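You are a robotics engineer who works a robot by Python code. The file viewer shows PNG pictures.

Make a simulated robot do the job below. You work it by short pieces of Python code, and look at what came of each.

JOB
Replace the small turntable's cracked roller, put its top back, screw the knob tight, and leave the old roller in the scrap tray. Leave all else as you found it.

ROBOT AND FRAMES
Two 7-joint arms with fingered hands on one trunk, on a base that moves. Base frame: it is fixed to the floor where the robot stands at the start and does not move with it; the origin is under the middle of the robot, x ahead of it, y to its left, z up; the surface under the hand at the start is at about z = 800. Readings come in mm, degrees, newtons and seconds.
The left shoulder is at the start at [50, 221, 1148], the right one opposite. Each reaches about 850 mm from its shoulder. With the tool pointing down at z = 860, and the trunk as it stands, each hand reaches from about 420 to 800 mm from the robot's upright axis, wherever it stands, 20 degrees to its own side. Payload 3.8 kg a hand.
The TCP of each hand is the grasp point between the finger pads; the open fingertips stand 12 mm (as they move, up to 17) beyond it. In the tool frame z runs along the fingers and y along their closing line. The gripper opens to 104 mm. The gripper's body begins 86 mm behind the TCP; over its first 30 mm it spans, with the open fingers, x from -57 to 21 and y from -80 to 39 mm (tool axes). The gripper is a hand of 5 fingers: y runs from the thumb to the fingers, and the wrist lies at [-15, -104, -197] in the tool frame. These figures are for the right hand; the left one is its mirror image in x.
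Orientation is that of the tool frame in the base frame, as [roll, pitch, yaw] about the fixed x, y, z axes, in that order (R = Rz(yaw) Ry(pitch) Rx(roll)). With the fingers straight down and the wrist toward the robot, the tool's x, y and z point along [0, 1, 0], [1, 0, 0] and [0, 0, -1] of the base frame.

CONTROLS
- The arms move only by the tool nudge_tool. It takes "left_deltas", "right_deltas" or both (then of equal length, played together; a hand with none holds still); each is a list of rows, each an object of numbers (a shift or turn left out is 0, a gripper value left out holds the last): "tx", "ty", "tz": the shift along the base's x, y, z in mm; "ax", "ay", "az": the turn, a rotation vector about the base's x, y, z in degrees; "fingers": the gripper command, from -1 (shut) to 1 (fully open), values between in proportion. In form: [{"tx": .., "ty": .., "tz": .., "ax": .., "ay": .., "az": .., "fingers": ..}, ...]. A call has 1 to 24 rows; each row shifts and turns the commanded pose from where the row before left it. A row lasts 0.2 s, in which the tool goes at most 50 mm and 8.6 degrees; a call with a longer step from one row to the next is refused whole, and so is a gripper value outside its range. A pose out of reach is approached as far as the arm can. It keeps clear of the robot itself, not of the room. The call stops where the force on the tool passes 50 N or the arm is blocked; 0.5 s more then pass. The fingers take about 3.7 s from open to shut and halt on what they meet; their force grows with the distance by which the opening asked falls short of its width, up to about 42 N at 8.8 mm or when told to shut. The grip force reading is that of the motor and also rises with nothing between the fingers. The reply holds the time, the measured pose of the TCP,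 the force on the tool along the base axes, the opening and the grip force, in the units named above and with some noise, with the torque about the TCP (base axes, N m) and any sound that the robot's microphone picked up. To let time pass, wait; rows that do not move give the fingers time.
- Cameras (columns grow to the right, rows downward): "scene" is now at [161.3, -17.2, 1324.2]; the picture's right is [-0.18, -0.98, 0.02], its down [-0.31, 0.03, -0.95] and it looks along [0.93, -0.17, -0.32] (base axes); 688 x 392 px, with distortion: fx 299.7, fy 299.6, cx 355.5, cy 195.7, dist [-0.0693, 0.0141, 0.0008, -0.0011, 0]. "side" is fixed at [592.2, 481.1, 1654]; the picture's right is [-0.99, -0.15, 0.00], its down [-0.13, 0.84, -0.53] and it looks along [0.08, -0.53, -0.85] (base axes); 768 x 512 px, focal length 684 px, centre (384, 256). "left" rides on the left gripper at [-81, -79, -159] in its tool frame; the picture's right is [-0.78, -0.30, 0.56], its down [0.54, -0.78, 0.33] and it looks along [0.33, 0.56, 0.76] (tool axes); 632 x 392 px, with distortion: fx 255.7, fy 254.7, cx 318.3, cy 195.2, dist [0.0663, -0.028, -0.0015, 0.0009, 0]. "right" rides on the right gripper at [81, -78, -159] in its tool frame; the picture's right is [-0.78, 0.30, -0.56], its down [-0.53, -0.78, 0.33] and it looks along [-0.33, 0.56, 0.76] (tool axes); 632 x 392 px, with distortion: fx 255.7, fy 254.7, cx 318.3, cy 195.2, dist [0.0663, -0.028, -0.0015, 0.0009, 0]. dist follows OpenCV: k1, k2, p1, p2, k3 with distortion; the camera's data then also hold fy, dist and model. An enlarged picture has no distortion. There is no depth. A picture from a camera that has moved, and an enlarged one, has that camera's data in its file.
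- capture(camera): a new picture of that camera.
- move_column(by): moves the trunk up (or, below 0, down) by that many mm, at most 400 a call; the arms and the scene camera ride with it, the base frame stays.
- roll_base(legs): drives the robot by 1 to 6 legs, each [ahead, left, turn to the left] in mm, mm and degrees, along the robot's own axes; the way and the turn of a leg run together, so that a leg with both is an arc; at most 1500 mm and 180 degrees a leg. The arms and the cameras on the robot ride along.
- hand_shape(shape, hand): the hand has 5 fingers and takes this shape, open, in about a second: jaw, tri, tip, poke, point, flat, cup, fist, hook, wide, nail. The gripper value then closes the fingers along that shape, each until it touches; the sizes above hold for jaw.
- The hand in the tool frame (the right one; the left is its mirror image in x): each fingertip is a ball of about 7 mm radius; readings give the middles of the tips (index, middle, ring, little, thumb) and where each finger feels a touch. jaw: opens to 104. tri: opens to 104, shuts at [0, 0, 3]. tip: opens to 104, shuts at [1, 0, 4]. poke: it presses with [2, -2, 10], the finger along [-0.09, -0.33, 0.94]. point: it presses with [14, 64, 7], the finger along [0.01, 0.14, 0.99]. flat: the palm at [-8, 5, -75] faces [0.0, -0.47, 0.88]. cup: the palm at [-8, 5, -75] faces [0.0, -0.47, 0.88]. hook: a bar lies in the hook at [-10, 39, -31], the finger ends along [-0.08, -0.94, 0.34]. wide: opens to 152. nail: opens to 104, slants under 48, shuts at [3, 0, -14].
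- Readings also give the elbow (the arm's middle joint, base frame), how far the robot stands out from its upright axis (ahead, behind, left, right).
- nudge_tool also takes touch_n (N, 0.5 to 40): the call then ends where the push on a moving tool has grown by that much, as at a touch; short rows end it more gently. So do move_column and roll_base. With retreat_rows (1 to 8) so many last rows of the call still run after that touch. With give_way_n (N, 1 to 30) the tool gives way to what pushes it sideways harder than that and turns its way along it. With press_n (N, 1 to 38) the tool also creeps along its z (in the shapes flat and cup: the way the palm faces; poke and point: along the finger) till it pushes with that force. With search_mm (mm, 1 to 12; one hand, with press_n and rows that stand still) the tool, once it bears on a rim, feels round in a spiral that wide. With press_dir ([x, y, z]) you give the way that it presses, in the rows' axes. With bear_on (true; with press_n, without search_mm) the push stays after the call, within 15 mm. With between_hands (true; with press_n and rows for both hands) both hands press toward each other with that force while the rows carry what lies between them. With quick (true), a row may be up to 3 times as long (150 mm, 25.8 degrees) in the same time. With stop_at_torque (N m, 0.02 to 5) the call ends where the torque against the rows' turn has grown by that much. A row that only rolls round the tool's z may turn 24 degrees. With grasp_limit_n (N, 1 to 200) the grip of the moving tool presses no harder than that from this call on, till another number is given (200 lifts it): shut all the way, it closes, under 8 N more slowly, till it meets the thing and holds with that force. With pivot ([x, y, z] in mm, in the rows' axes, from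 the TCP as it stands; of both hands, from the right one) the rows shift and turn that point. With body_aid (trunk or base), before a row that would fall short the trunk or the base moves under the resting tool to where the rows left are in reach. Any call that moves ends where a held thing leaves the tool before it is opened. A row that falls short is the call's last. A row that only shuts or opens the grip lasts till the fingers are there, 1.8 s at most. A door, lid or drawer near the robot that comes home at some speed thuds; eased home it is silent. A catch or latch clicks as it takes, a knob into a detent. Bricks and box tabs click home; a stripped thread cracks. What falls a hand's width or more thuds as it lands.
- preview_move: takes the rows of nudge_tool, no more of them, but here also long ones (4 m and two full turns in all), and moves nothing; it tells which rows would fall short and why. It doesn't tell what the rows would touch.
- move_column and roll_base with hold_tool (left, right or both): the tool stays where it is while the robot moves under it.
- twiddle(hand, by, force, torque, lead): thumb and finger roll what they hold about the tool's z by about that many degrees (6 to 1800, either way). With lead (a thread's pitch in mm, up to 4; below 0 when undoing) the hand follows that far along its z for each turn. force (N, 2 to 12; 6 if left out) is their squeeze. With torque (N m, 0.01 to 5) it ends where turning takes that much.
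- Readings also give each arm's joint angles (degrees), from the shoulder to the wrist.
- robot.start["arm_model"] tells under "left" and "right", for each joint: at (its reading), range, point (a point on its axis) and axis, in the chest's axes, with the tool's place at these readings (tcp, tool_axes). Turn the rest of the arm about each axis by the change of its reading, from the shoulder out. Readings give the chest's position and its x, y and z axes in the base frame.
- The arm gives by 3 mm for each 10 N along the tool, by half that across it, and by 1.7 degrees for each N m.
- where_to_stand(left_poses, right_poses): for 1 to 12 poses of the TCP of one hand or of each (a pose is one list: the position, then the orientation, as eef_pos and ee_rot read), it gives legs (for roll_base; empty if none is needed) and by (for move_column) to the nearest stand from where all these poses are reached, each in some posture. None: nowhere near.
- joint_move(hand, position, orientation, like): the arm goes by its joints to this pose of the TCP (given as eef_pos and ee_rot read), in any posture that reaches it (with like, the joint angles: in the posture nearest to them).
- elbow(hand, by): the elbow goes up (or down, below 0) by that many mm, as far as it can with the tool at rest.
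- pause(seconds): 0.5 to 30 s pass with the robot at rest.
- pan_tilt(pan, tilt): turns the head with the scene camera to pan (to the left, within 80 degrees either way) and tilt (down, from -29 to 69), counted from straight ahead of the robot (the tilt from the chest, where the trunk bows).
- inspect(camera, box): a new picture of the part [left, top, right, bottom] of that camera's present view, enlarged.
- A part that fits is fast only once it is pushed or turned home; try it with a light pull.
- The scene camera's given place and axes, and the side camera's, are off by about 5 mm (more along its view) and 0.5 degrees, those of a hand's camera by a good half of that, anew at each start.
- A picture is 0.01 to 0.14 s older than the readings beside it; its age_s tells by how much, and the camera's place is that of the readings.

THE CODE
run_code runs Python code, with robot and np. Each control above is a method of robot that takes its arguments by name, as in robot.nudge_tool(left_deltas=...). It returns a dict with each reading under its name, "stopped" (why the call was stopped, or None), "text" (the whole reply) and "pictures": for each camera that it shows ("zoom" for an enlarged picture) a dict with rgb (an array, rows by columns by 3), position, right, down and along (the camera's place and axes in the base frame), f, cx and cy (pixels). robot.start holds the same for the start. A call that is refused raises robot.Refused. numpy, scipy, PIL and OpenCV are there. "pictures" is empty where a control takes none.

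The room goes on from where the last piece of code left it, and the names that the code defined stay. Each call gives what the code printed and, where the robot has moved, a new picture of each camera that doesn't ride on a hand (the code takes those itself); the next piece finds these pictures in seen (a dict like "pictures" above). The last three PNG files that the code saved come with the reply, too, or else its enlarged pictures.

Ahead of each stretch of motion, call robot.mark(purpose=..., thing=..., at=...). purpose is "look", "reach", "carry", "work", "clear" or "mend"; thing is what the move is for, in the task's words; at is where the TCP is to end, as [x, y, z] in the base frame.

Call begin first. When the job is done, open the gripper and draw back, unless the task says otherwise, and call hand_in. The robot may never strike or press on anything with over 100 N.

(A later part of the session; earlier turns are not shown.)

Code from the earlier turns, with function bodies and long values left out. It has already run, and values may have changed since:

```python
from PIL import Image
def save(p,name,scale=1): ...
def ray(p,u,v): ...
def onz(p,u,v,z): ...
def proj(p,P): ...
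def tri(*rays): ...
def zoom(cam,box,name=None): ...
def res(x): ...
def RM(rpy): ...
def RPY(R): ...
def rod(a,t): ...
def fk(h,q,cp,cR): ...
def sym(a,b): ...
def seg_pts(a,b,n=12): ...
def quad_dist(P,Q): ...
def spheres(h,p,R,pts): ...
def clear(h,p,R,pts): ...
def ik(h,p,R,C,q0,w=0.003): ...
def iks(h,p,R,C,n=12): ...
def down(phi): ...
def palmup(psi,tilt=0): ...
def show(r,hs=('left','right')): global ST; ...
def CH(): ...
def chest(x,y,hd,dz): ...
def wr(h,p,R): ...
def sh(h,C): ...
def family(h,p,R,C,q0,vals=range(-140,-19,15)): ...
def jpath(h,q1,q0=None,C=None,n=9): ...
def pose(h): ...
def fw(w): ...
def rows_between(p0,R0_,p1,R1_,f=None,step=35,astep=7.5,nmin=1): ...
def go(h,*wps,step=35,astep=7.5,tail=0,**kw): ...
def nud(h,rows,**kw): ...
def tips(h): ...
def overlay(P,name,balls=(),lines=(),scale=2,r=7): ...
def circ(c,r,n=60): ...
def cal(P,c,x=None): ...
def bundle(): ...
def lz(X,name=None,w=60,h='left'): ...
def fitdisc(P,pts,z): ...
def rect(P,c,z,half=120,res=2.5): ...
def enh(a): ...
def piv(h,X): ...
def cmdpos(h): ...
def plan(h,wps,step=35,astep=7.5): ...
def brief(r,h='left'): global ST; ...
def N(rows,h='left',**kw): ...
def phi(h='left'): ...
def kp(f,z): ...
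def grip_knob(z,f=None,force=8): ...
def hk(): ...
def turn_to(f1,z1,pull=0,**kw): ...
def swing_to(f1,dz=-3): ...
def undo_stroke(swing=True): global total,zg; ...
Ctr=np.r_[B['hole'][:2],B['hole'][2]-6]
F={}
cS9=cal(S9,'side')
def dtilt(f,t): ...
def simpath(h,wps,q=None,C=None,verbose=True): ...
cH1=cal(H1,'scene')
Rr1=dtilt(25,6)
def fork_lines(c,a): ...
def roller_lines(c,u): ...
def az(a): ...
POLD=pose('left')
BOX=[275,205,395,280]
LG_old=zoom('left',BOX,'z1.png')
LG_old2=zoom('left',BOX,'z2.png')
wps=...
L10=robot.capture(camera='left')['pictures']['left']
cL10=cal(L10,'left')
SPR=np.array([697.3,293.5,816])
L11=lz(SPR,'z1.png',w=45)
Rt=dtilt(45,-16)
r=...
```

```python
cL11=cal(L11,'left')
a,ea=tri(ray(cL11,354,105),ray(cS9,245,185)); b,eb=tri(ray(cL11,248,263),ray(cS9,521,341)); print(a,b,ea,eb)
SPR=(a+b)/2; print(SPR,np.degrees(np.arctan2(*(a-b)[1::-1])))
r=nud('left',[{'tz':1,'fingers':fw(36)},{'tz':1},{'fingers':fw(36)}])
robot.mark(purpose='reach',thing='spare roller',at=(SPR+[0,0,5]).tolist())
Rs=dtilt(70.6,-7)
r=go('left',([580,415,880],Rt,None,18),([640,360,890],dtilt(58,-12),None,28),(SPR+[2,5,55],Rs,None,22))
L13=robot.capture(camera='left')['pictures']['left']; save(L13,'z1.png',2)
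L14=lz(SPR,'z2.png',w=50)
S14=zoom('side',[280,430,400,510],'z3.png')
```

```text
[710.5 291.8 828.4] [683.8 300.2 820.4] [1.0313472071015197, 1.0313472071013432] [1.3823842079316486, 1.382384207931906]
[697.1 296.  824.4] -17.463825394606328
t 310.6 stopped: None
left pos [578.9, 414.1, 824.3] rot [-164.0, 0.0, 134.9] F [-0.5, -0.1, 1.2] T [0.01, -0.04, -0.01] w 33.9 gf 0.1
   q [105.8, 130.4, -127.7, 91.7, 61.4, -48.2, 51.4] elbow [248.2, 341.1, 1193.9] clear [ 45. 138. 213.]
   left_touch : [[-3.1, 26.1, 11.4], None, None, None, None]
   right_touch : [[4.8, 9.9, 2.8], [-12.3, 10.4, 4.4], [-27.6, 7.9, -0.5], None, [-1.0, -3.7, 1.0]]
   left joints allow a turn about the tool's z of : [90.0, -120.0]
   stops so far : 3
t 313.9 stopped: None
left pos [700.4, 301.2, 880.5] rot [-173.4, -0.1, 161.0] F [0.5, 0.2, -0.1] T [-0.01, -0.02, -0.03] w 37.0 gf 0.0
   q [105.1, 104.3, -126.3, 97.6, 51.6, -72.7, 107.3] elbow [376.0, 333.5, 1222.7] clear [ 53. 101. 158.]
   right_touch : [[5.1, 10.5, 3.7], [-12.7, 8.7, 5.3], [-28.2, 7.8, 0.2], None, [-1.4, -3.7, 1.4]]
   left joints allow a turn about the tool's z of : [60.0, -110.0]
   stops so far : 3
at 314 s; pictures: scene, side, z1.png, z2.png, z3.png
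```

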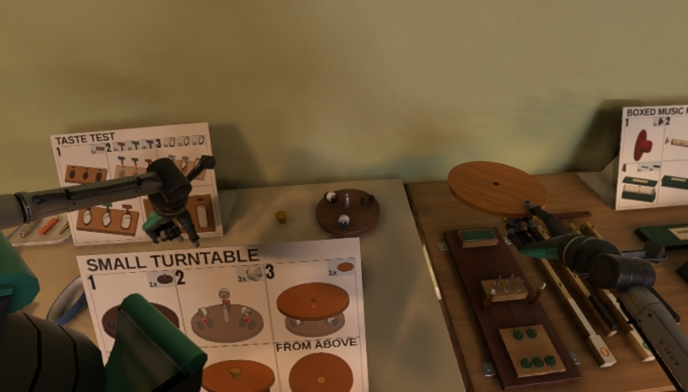

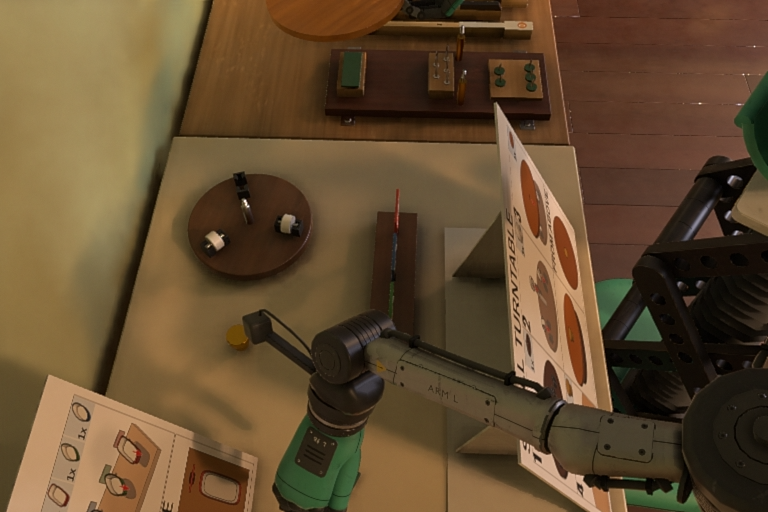

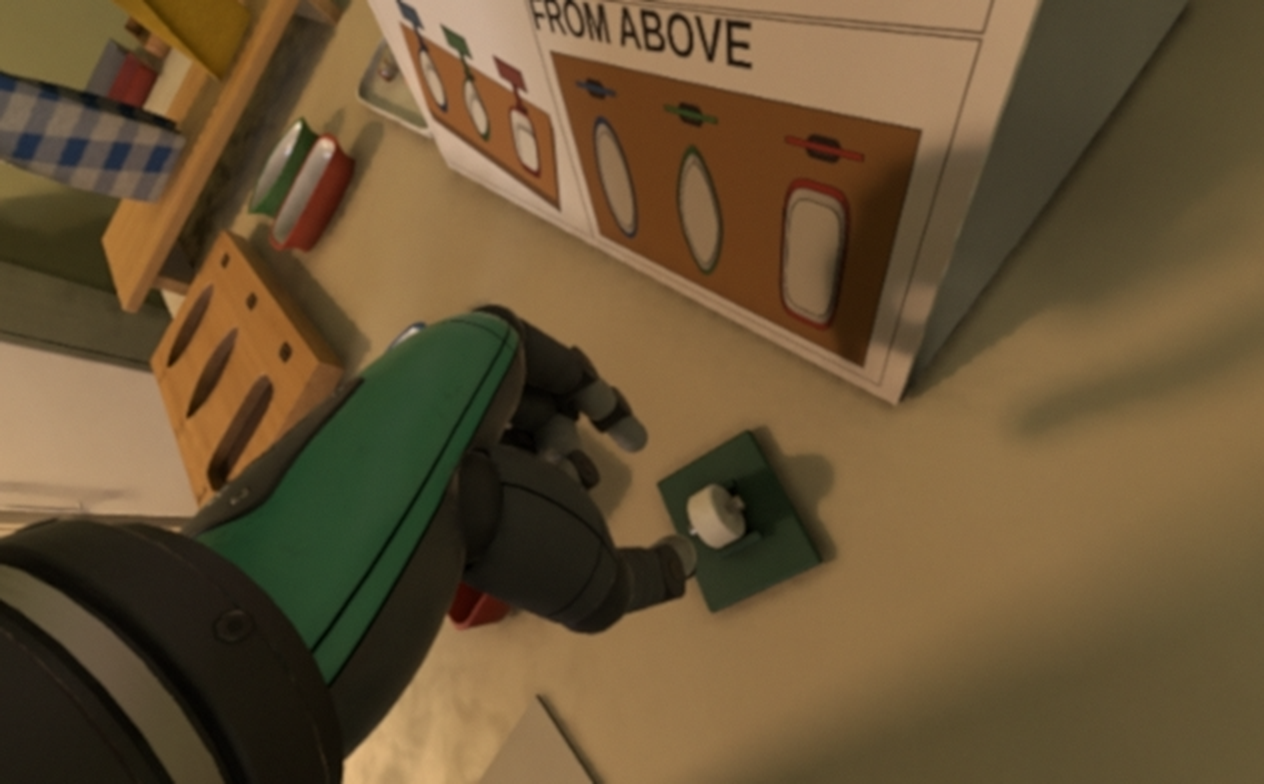

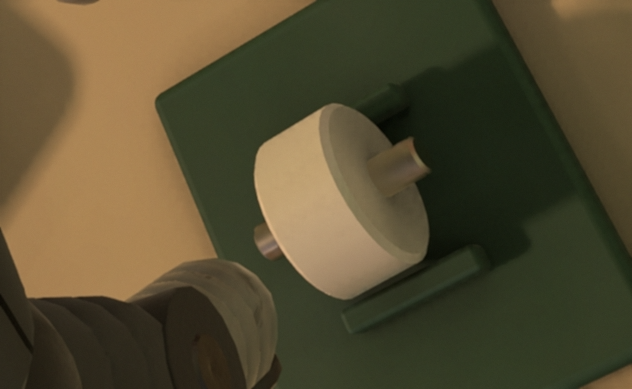

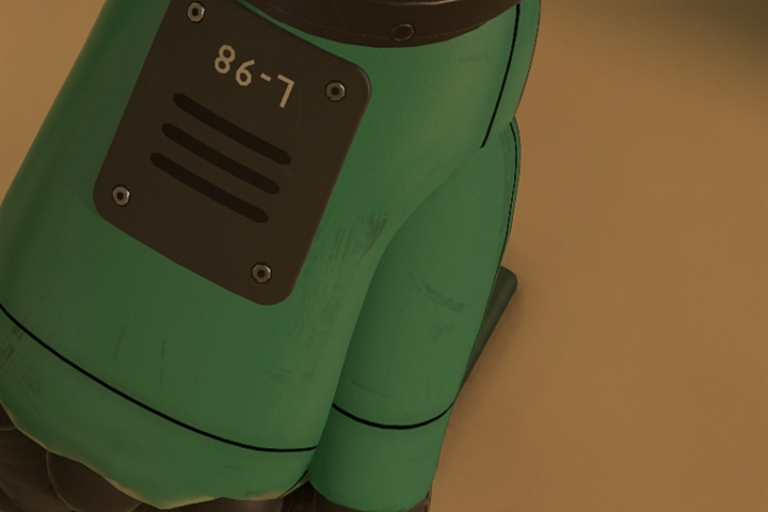

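```python
cL14=cal(L14,'left')
SPR,e=tri(ray(cS9,382,264),ray(cL11,300.5,187),ray(cL14,341.5,201)); print(SPR,e)
print(tri(ray(cL11,300.5,187),ray(cL14,341.5,201)))
overlay(cL14,'z1.png',[],roller_lines(SPR,az(-19.4)))
overlay(cL11,'z2.png',[],roller_lines(SPR,az(-19.4)))
simpath('left',[(SPR+[0,0,4],Rs)]);
```

```text
[697.4 295.2 819.4] [1.0896817345512015, 1.2998647865316042, 0.30189196928758977]
(array([697.5, 296. , 817.3]), [0.6512195167381118, 0.6512195167383164])
[697.4 295.2 823.4] q [ 101.6   96.7 -135.3   92.6   52.7  -62.4  115.8] elb [ 408.8  316.7 1228.3] min [ 32.  76. 121.] end [ 32.  76. 121.] err 0.0
at 314 s; pictures: z1.png, z2.png
```

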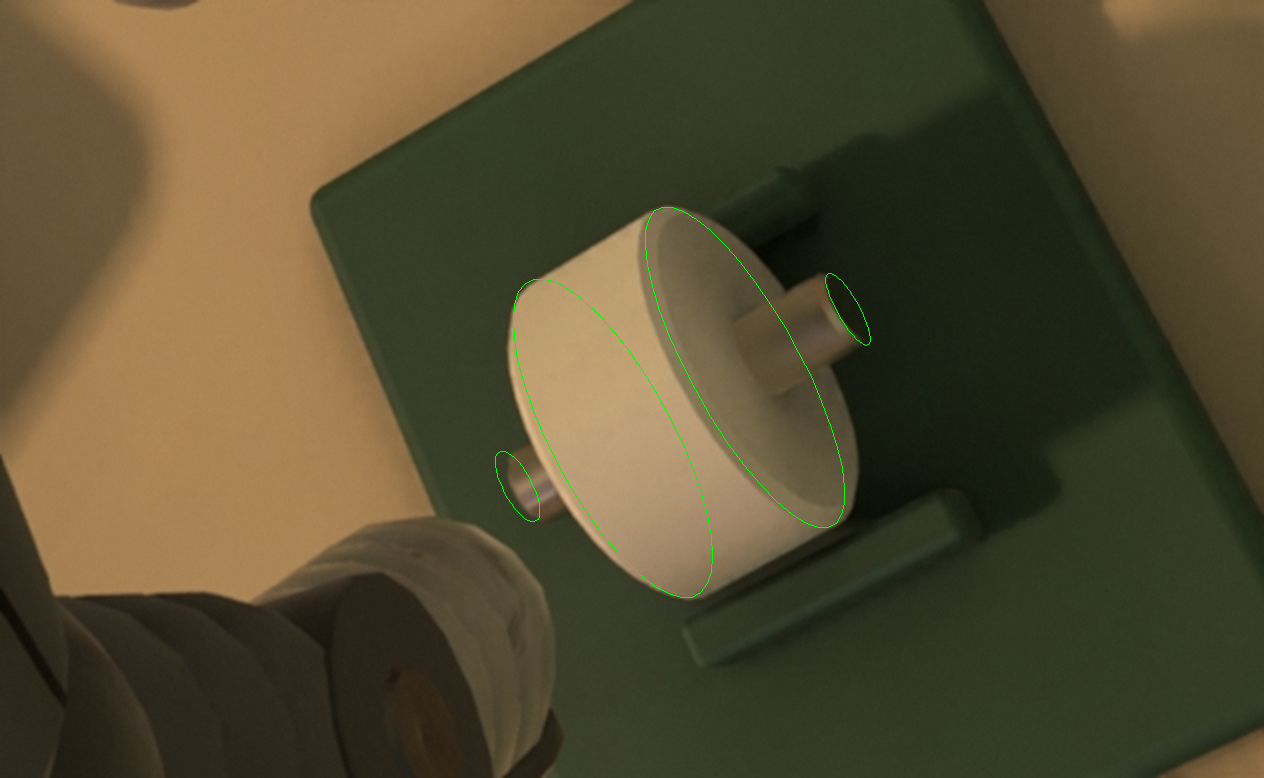

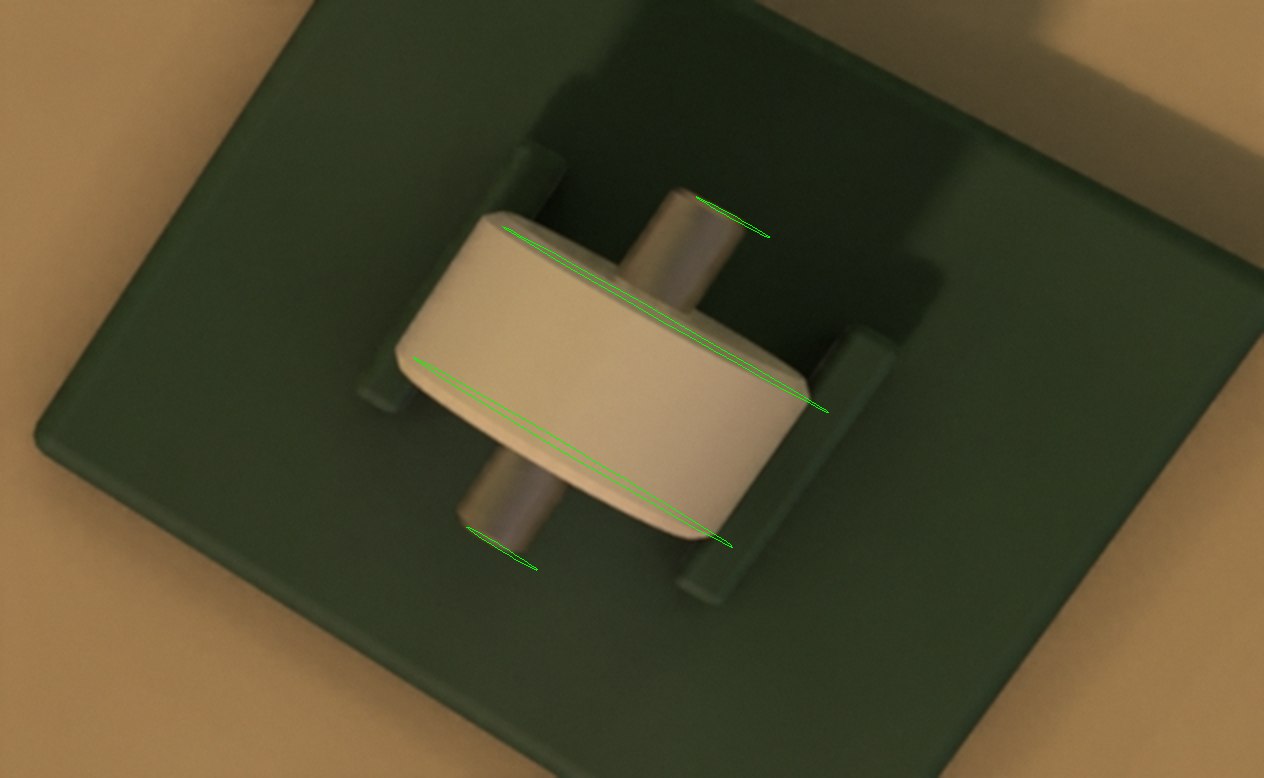

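```python
SPR=np.array([697.4,295.5,818.5])
pg=SPR-Rs@[0,-1.5,5]
r=go('left',(pg+[0,0,22],Rs,None,12),(pg,Rs,None,5),touch_n=3)
p,R=pose('left'); print((SPR-p)@R)
LG=zoom('left',BOX); overlay(cal(LG,'left'),'z1.png',[],roller_lines(p+R@[0,-1.5,5],R[:,0]))
overlay(cal(LG_old,'left'),'z2.png',[],roller_lines(POLD[0]+POLD[1]@[0,-1.5,4],POLD[1][:,0]))
```

```text
t 316.8 stopped: None
left pos [697.9, 296.8, 823.1] rot [-172.8, 0.0, 160.5] F [-0.3, -0.2, 0.9] T [0.01, -0.04, 0.0] w 37.0 gf 0.0
   q [89.5, 95.3, -125.1, 91.8, 54.3, -60.4, 116.4] elbow [411.6, 313.7, 1232.8] clear [ 37.  75. 123.]
   right_touch : [[5.2, 10.1, 2.2], [-12.7, 9.0, 4.7], [-28.2, 7.3, 0.1], None, [0.3, -4.2, 1.6]]
   left joints allow a turn about the tool's z of : [60.0, -90.0]
   stops so far : 3
[ 0.  -0.8  4.7]
at 317 s; pictures: scene, side, z1.png, z2.png
```

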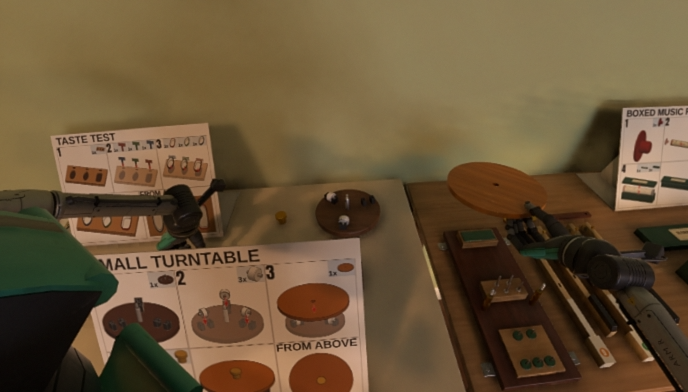

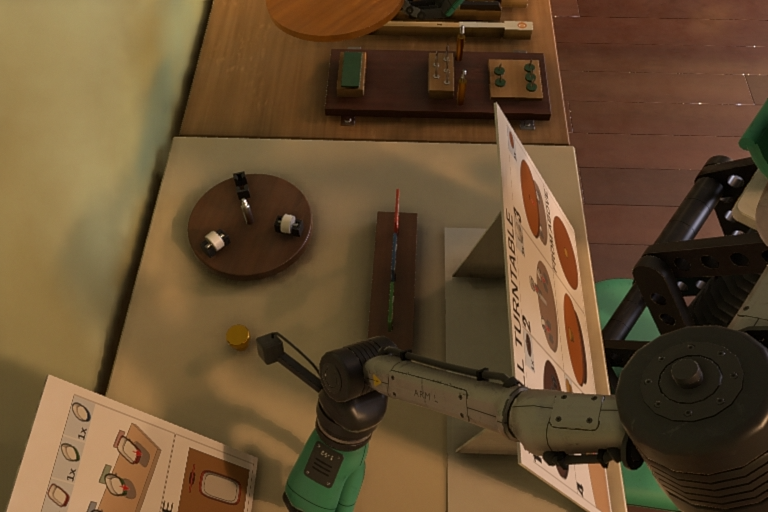

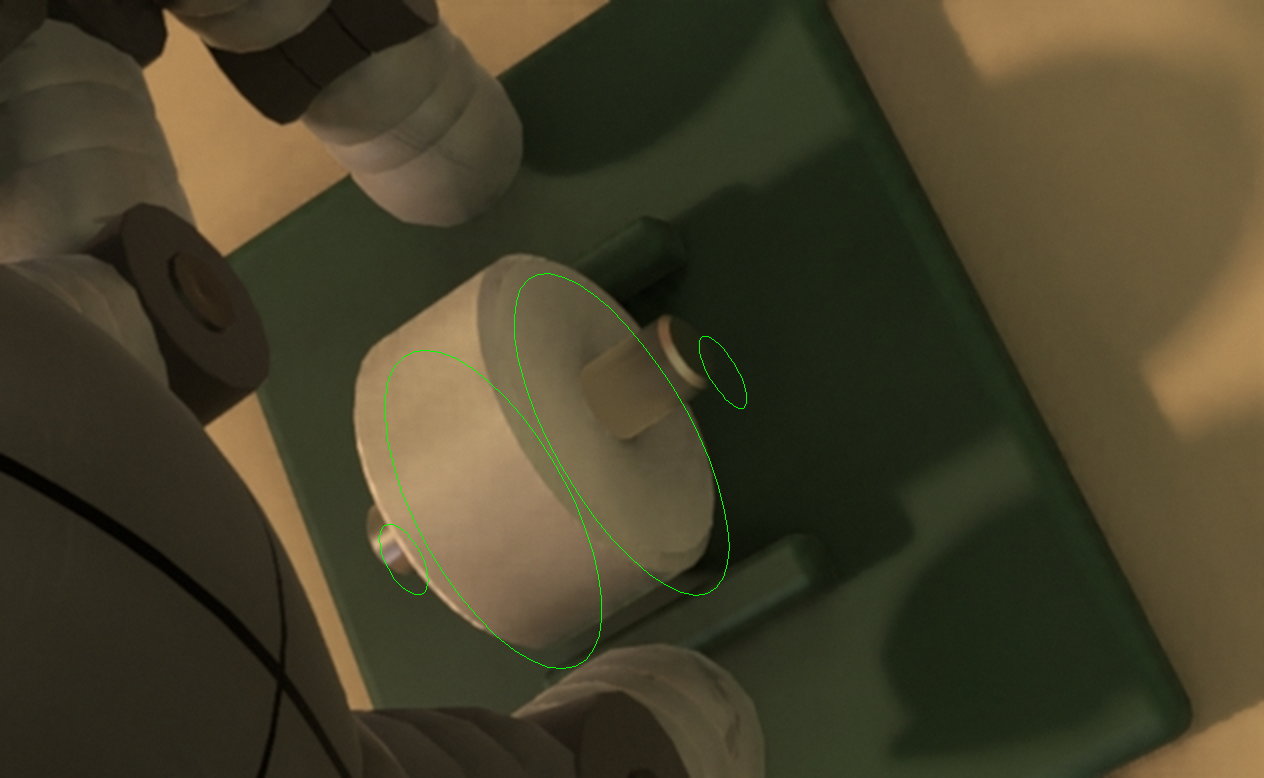

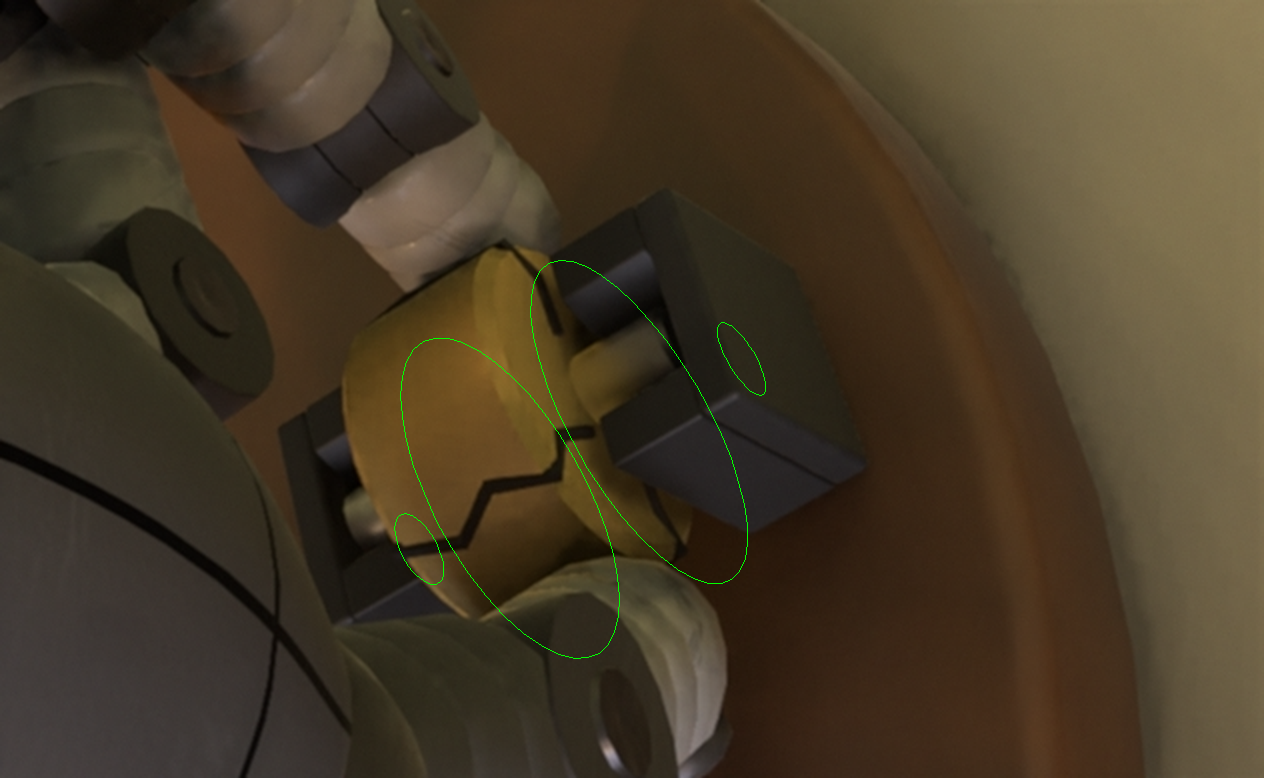

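```python
r=nud('left',[{'tz':-0.5,'fingers':-1},{'fingers':-1},{},{}],grasp_limit_n=6); print(r['left_fingertips'])
t=r.get('left_touch')
if t and t[0] and t[4]:
    robot.mark(purpose='carry',thing='spare roller',at=[907.6,-116.6,840.5])
    r=nud('left',[{'tz':5},{'tz':8},{'tz':12},{'tz':16},{'tz':16}])
LGn=zoom('left',BOX)
Image.fromarray(np.hstack([LG_old2['rgb'][60:360,130:400],LGn['rgb'][60:360,130:400]])).resize((1350,750),Image.LANCZOS).save('z1.png')
```

```text
t 318.7 stopped: None
left pos [697.9, 296.7, 823.4] rot [-172.8, 0.0, 160.5] F [-0.2, -1.0, -1.0] T [0.0, 0.03, 0.02] w 19.6 gf 6.2
   q [89.5, 95.3, -125.1, 91.9, 54.3, -60.5, 116.4] elbow [411.6, 313.7, 1232.8] clear [ 37.  75. 123.]
   left_mean force : [-0.28, -0.27, 0.0]
   left_touch : [[0.4, 11.6, 4.1], None, None, None, [-0.6, -12.9, 4.3]]
   right_mean force : [-0.09, 0.08, -2.89]
   right_touch : [[6.0, 9.9, 2.9], [-11.6, 7.9, 4.7], [-28.1, 7.1, -0.2], None, [0.2, -4.0, 0.8]]
   left joints allow a turn about the tool's z of : [60.0, -90.0]
   stops so far : 3
[[0.1, 17.1, 3.5], [8.2, -2.4, -56.0], [25.5, -6.2, -63.7], [35.5, -7.5, -68.5], [-0.1, -19.1, 3.5]]
t 320.1 stopped: None
left pos [697.7, 296.0, 881.8] rot [-172.9, 0.0, 160.6] F [0.0, -1.1, -0.6] T [-0.03, 0.0, 0.0] w 19.6 gf 5.7
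   q [91.8, 102.6, -116.2, 98.6, 54.1, -70.1, 109.7] elbow [384.4, 328.1, 1237.7] clear [ 60. 105. 153.]
   left_touch : [[0.2, 12.4, 4.2], None, None, None, [-1.6, -12.4, 4.2]]
   right_touch : [[4.2, 10.5, 3.3], [-11.6, 8.6, 5.2], [-27.8, 7.9, 1.0], None, [-0.6, -3.6, 1.3]]
   left joints allow a turn about the tool's z of : [60.0, -110.0]
   stops so far : 3
at 320 s; pictures: scene, side, z1.png
```

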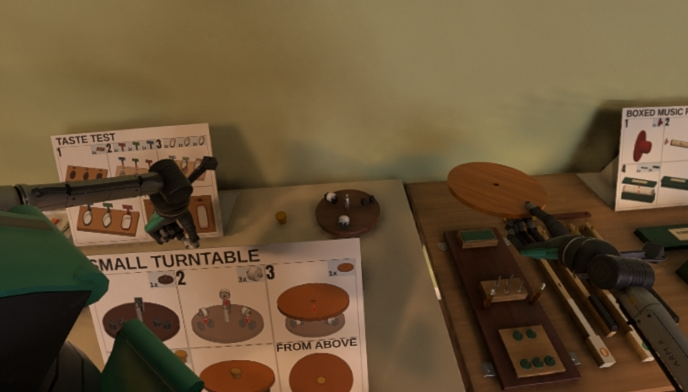

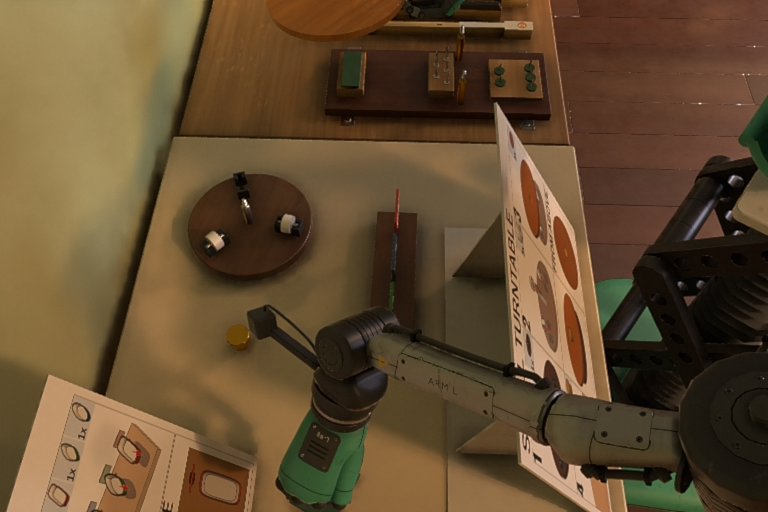

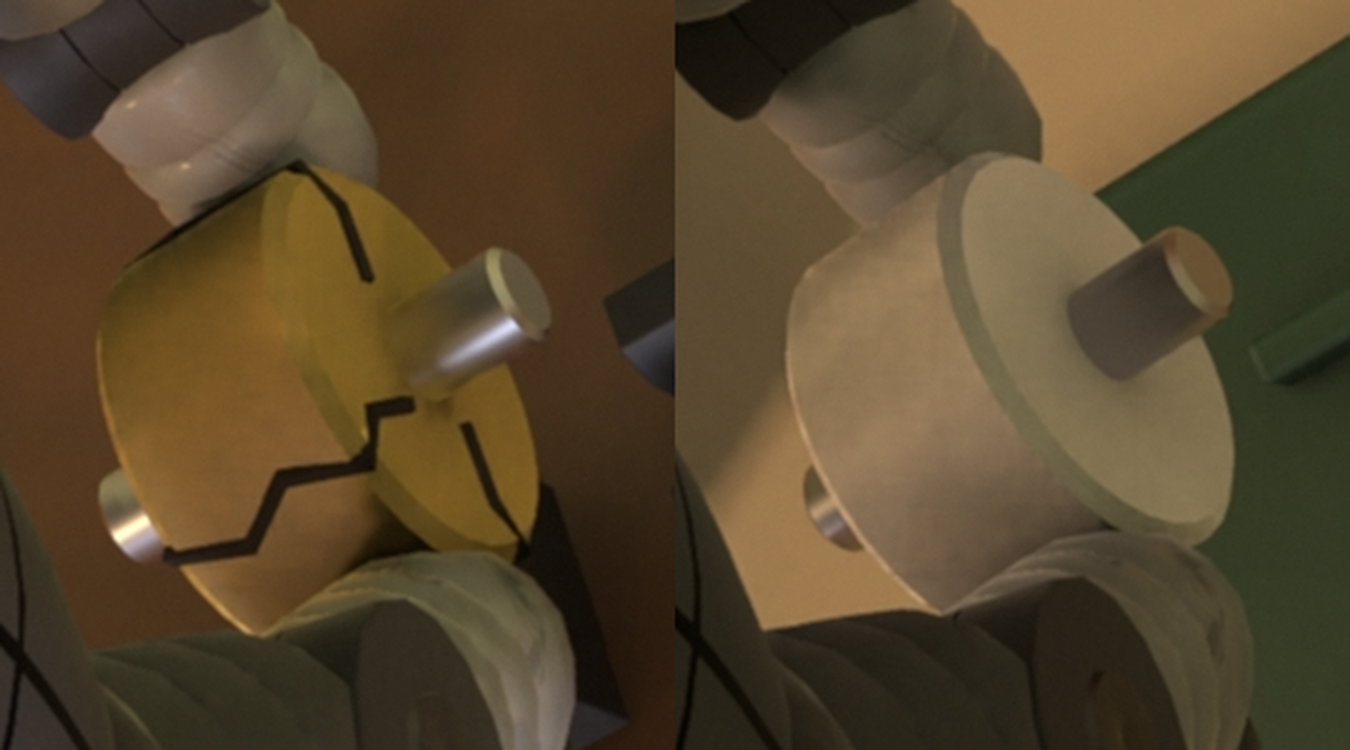

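```python
r=go('left',([715,265,915],dtilt(66,-6),None,25),([800,100,935],dtilt(45,0)),([885,-65,920],dtilt(28,5)),([906,-116,900],Rr1,None,20),([907.2,-117.3,858],Rr1,None,9))
LGn=zoom('left',BOX,'z1.png')
H12=zoom('scene',[352,180,392,210],'z2.png')
S12=zoom('side',[215,155,275,205],'z3.png')
print(cmdpos('left'))
```

```text
t 325.9 stopped: None
left pos [907.1, -117.9, 858.2] rot [174.2, 0.3, 114.8] F [0.3, -0.2, 0.0] T [0.01, 0.0, -0.04] w 19.6 gf 5.9
   q [80.2, 29.7, -110.1, 46.1, 51.6, -57.6, 95.5] elbow [556.9, 34.1, 1185.8] clear [ 64. 340. 144.]
   left_touch : [[0.6, 11.7, 3.8], None, None, None, [0.3, -13.5, 3.8]]
   right_touch : [[5.0, 10.0, 2.6], [-11.3, 10.5, 5.5], [-28.0, 7.8, 1.8], None, [0.4, -3.8, 1.2]]
   left joints allow a turn about the tool's z of : [50.0, -20.0]
   stops so far : 3
[ 907.4 -117.8  857.8]
at 326 s; pictures: scene, side, z1.png, z2.png, z3.png
```

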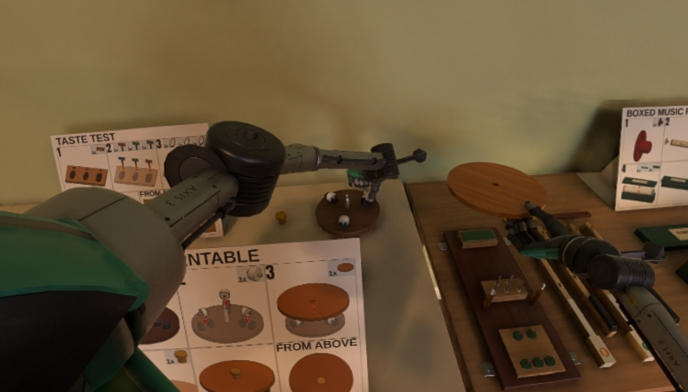

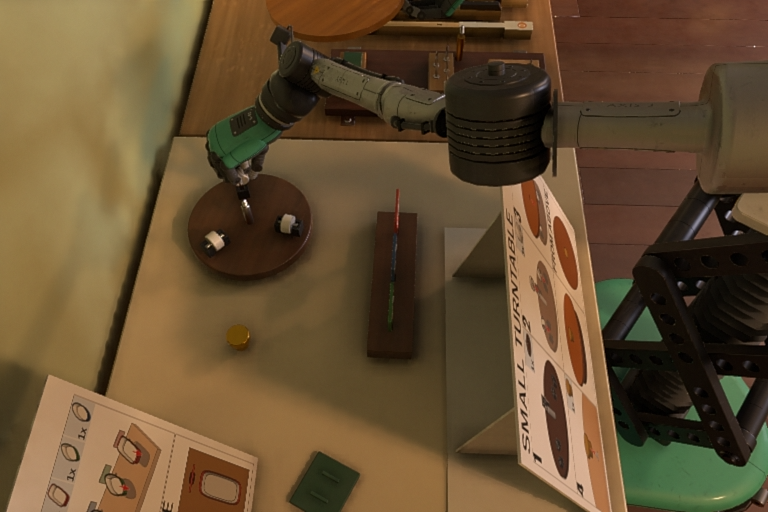

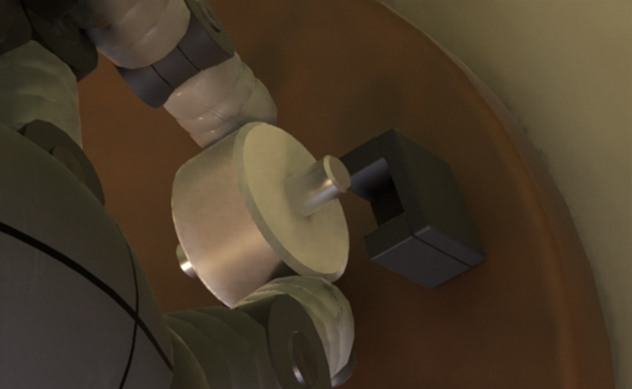

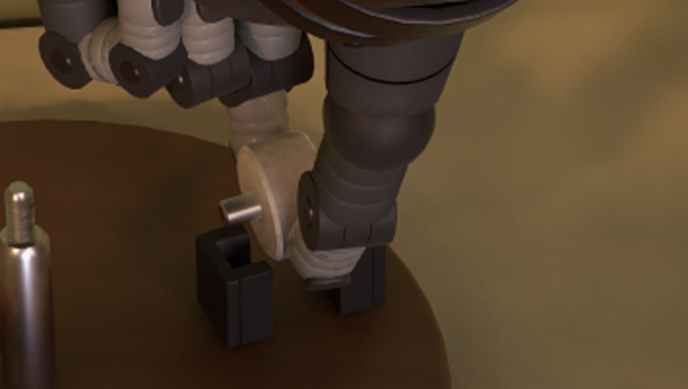

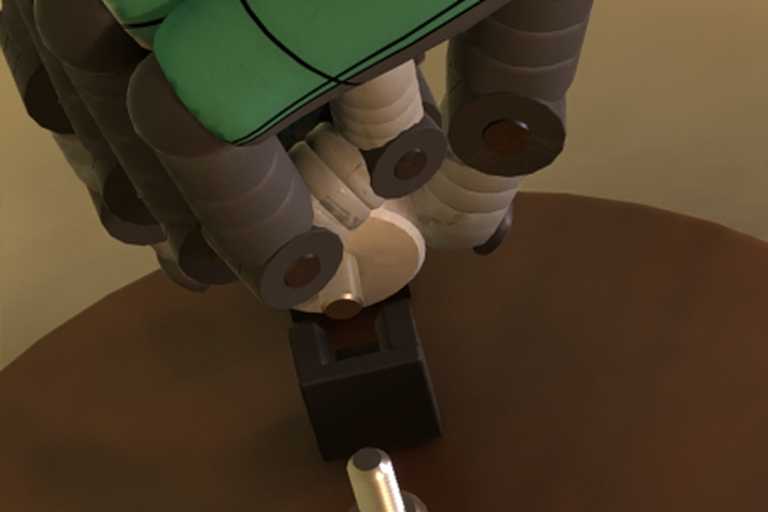

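```python
cS12=cal(S12,'side'); cH12=cal(H12,'scene')
E1,e=tri(ray(cS12,343,307),ray(cH12,225,212)); print(E1,e)
C1,_=tri(ray(cS12,299,372),ray(cH12,196,236)); D1,_=tri(ray(cS12,420,345),ray(cH12,225,280))
u=az(-65); v=az(25); m=(C1+D1)/2
print('inner axle end rel. inner face: along',(E1-m)@u,'lat',(E1-m)@v,'up',(E1-m)[2],m)
cLn=cal(LGn,'left')
A1=onz(cLn,394,128,841);B1=onz(cLn,430,224,841); print(A1,B1); sh_=(F['A']+F['B']-A1-B1)/2; sh_[2]=0; print(sh_)
o,d=ray(cLn,337,174); o=o+sh_
ts=np.linspace(120,220,2001); X=o+ts[:,None]*d; dd=np.abs(np.linalg.norm(X-E1,axis=1)-29); 
for i in range(1,2000):
    if dd[i]<dd[i-1] and dd[i]<dd[i+1]: print('outer',X[i],(X[i]-m)@u,(X[i]-m)@v,dd[i])
o2,d2=ray(cLn,185,260); print('inner end miss',np.cross(E1-o2-sh_,d2))
```

```text
[ 901.  -102.6  852.2] [0.3791536788167387, 0.37915367881653383]
inner axle end rel. inner face: along 3.1412125011238943 lat 0.6293764860898091 up 10.155562267532218 [ 899.1 -100.   842. ]
[ 924.5 -130.   841. ] [ 908.9 -137.   841. ]
[-1.3 -0.4  0. ]
outer [ 911.7 -129.5  854.9] 31.96728433716573 -1.0637361383671076 0.0047366438739508965
inner end miss [1.1 0.  0.3]
at 326 s; pictures: none, as the robot has not moved
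```

```python
d=0.9*u+0.2*v; rv=2*v+np.array([0,0,2.5])
rows=[dict(tx=d[0]/2,ty=d[1]/2,tz=-2,ax=rv[0]/2,ay=rv[1]/2,az=rv[2]/2)]*2+[{'tz':-1.5}]*11
r=nud('left',rows,touch_n=2,pivot=[0,0,-4])
LGn=zoom('left',BOX,'z1.png')
H12=zoom('scene',[352,180,392,210],'z2.png')
S12=zoom('side',[215,155,275,205],'z3.png')
print(cmdpos('left'))
```

```text
t 329.1 stopped: stopped in row 13 (left hand): the force on the tool changed by as much as was asked; the commanded pose now lies on the row's line, as far along as the tool got
left pos [908.4, -118.7, 839.8] rot [173.9, -1.7, 117.1] F [-0.7, 0.4, 0.6] T [0.02, 0.02, 0.03] w 20.2 gf 6.0
   q [76.8, 23.2, -108.8, 35.0, 53.2, -57.5, 92.5] elbow [548.4, 2.3, 1166.6] clear [ 44. 346. 140.]
   left_touch : [[-0.3, 12.3, 3.2], None, None, None, [-1.1, -12.6, 4.0]]
   right_touch : [[5.1, 9.6, 3.8], [-11.3, 8.3, 4.6], [-29.3, 7.3, 1.3], None, [0.0, -3.8, 0.7]]
   left joints allow a turn about the tool's z of : [50.0, -10.0]
   stops so far : 3
   stopped in row 13 (left hand) : the force on the tool changed by as much as was asked; the commanded pose now lies on the row's line, as far along as the tool got
[ 908.3 -119.   839.4]
at 329 s; pictures: scene, side, z1.png, z2.png, z3.png
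```

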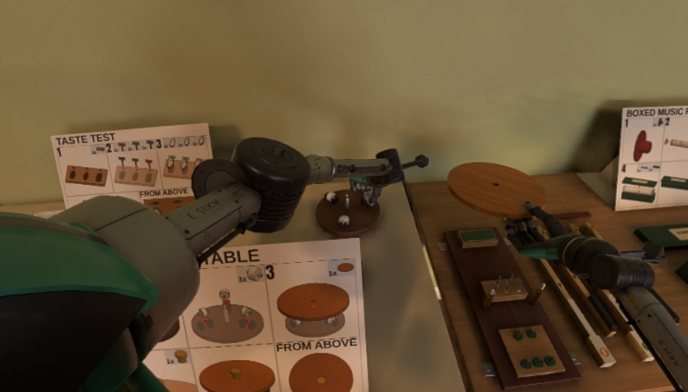

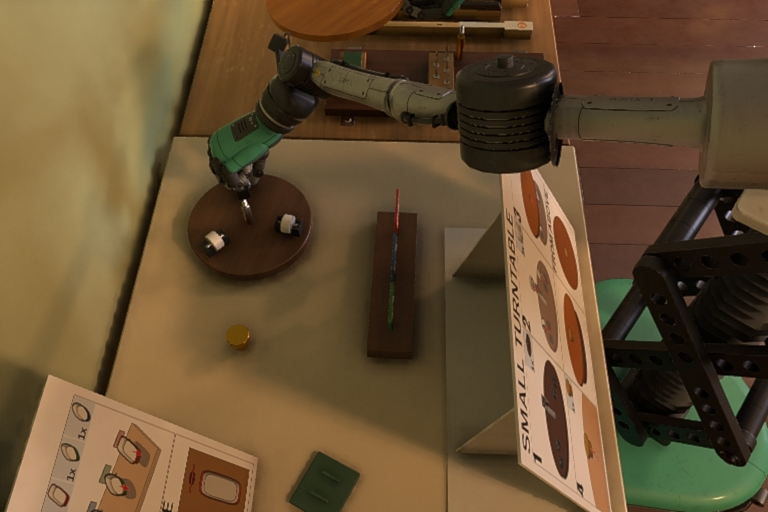

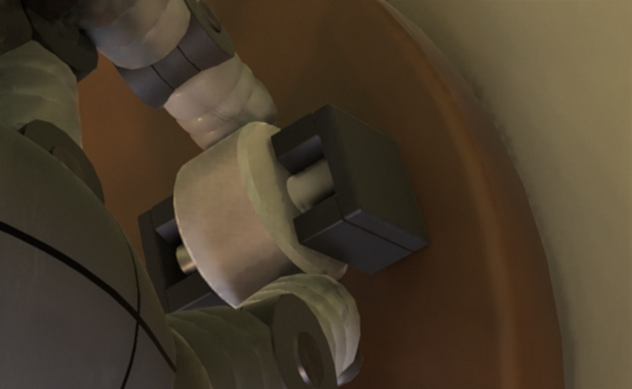

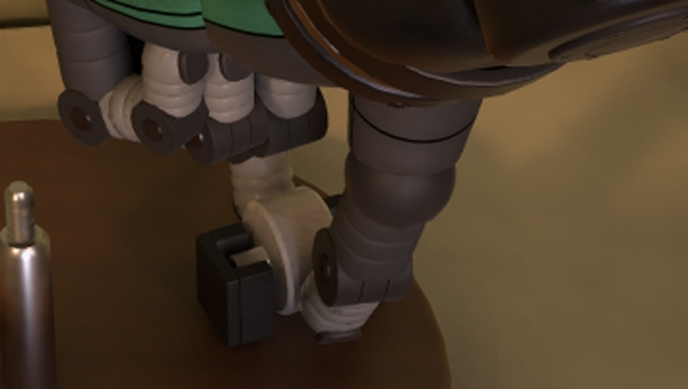

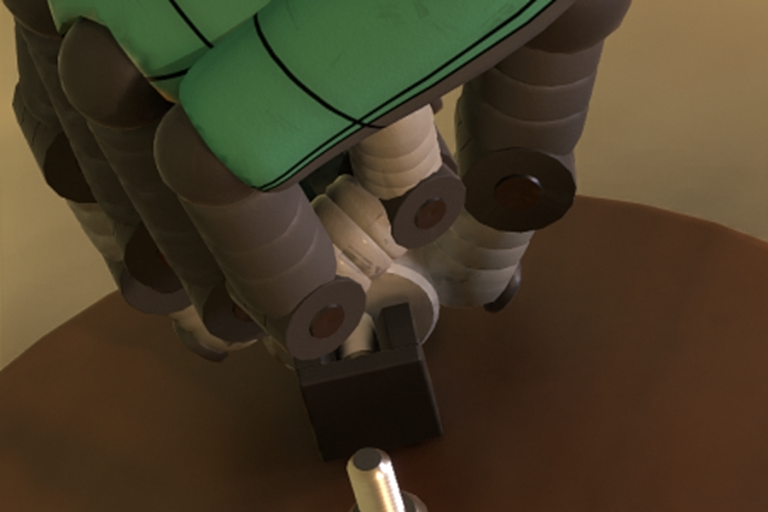

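```python
robot.mark(purpose='clear',thing='spare roller',at=[849,125,875])
r=nud('left',[{'fingers':fw(38)}])
c=cmdpos('left')
r=go('left',(c+[0,0,30],None,None,10),(c+[-3,3,75],Rr1,None,22),([865,30,920],dtilt(8,3),None,30),([849,124,905],down(-10),None,25),([849,124,875],down(-10),None,15))
H13=lz(Ctr-[0,0,20],'z1.png',w=45,h='scene')
S13=zoom('side',[215,165,275,215],'z2.png')
ZR8=zoom('right',[180,150,400,310],'z3.png')
```

```text
t 330.9 stopped: None
left pos [909.1, -119.1, 839.7] rot [173.9, -1.7, 117.1] F [0.1, 0.3, -0.3] T [0.01, -0.02, 0.02] w 37.4 gf 0.0
   q [76.7, 23.1, -108.8, 34.8, 53.1, -57.5, 92.5] elbow [549.8, -0.9, 1166.1] clear [ 44. 345. 139.]
   left_mean force : [-0.32, 0.21, -0.05]
   right_mean force : [0.05, -0.12, -2.86]
   right_touch : [[4.3, 9.3, 2.8], [-12.6, 8.2, 5.1], [-27.9, 7.3, 1.3], None, [-0.1, -3.9, 1.4]]
   left joints allow a turn about the tool's z of : [50.0, -10.0]
   stops so far : 3
t 335.0 stopped: None
left pos [848.5, 124.2, 874.9] rot [-179.9, -0.1, 80.1] F [0.3, 0.1, -0.2] T [0.0, -0.02, -0.03] w 37.4 gf 0.0
   q [84.8, 79.4, -111.7, 78.6, 71.2, -27.2, 35.3] elbow [479.0, 266.7, 1231.8] clear [ 92.  97. 148.]
   right_touch : [[5.1, 9.4, 3.1], [-10.9, 8.4, 5.2], [-28.2, 6.5, 1.4], None, [-0.1, -3.9, 0.4]]
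   left joints allow a turn about the tool's z of : [0.0, -110.0]
   stops so far : 3
at 335 s; pictures: scene, side, z1.png, z2.png, z3.png
```

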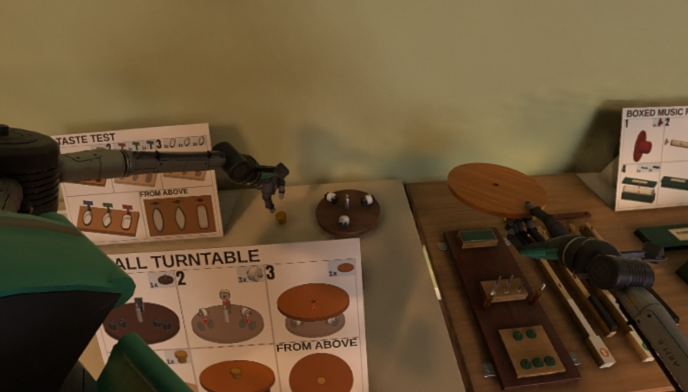

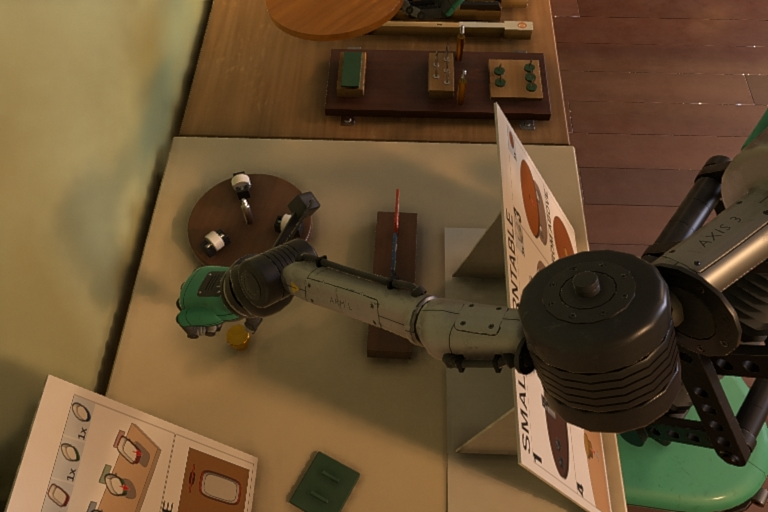

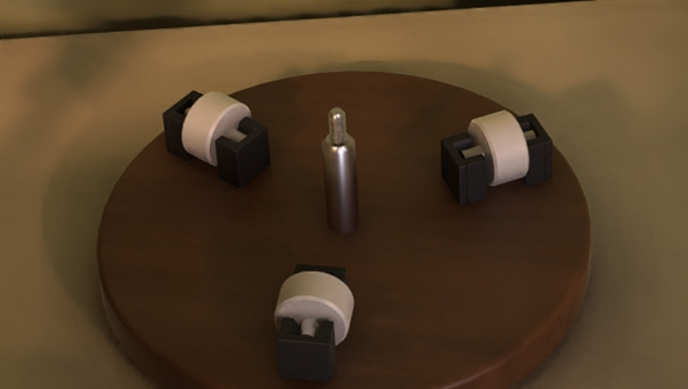

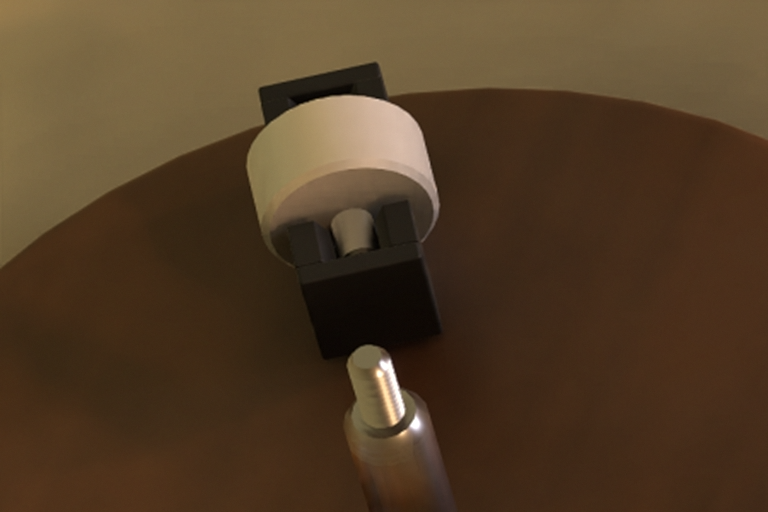

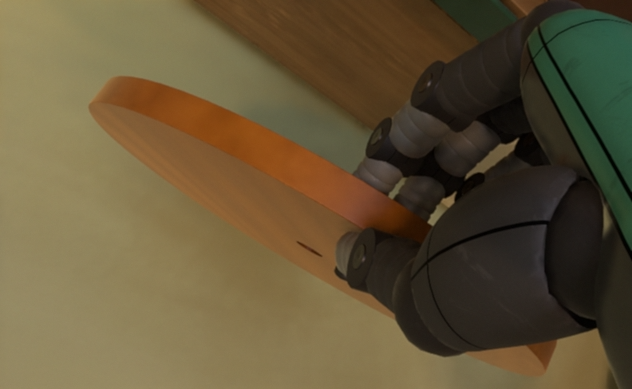

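```python
robot.mark(purpose='carry',thing='top',at=[823,-136,860])
r=robot.roll_base(legs=[[0,0,26]],hold_tool='left'); show(r); print(r['robot x, y, heading'])
r=robot.pan_tilt(pan=2,tilt=38); ST=r
H14=lz(Ctr+[0,0,45],'z1.png',w=80,h='scene')
S14=zoom('side',[140,90,340,260],'z2.png')
ZR9=zoom('right',[180,150,400,310],'z3.png')
```

```text
t 339.2 stopped: None
left pos [846.9, 127.7, 874.8] rot [-179.8, -0.2, 80.7] F [0.9, 0.4, 0.1] T [0.0, 0.0, 0.01] w 37.4 gf 0.0
   q [81.3, 31.1, -105.9, 43.1, 93.3, -31.5, 9.1] elbow [439.8, 209.9, 1192.5] clear [ 57.  94. 147.]
right pos [811.3, -160.9, 970.3] rot [-79.9, 0.1, -51.3] F [-0.1, 0.0, -2.9] T [-0.2, 0.16, 0.0] w 10.5 gf 42.0
   q [40.5, 19.1, -43.9, 75.2, -128.2, 31.4, -15.6] elbow [343.2, -433.3, 1041.5] clear [127. 434.  93.]
   right_touch : [[5.2, 9.7, 3.6], [-11.5, 9.6, 4.7], [-27.7, 7.0, 0.7], None, [0.1, -3.8, -1.0]]
   stops so far : 3
[142.9, -122.9, -3.0]
at 341 s; pictures: scene, side, z1.png, z2.png, z3.png
```

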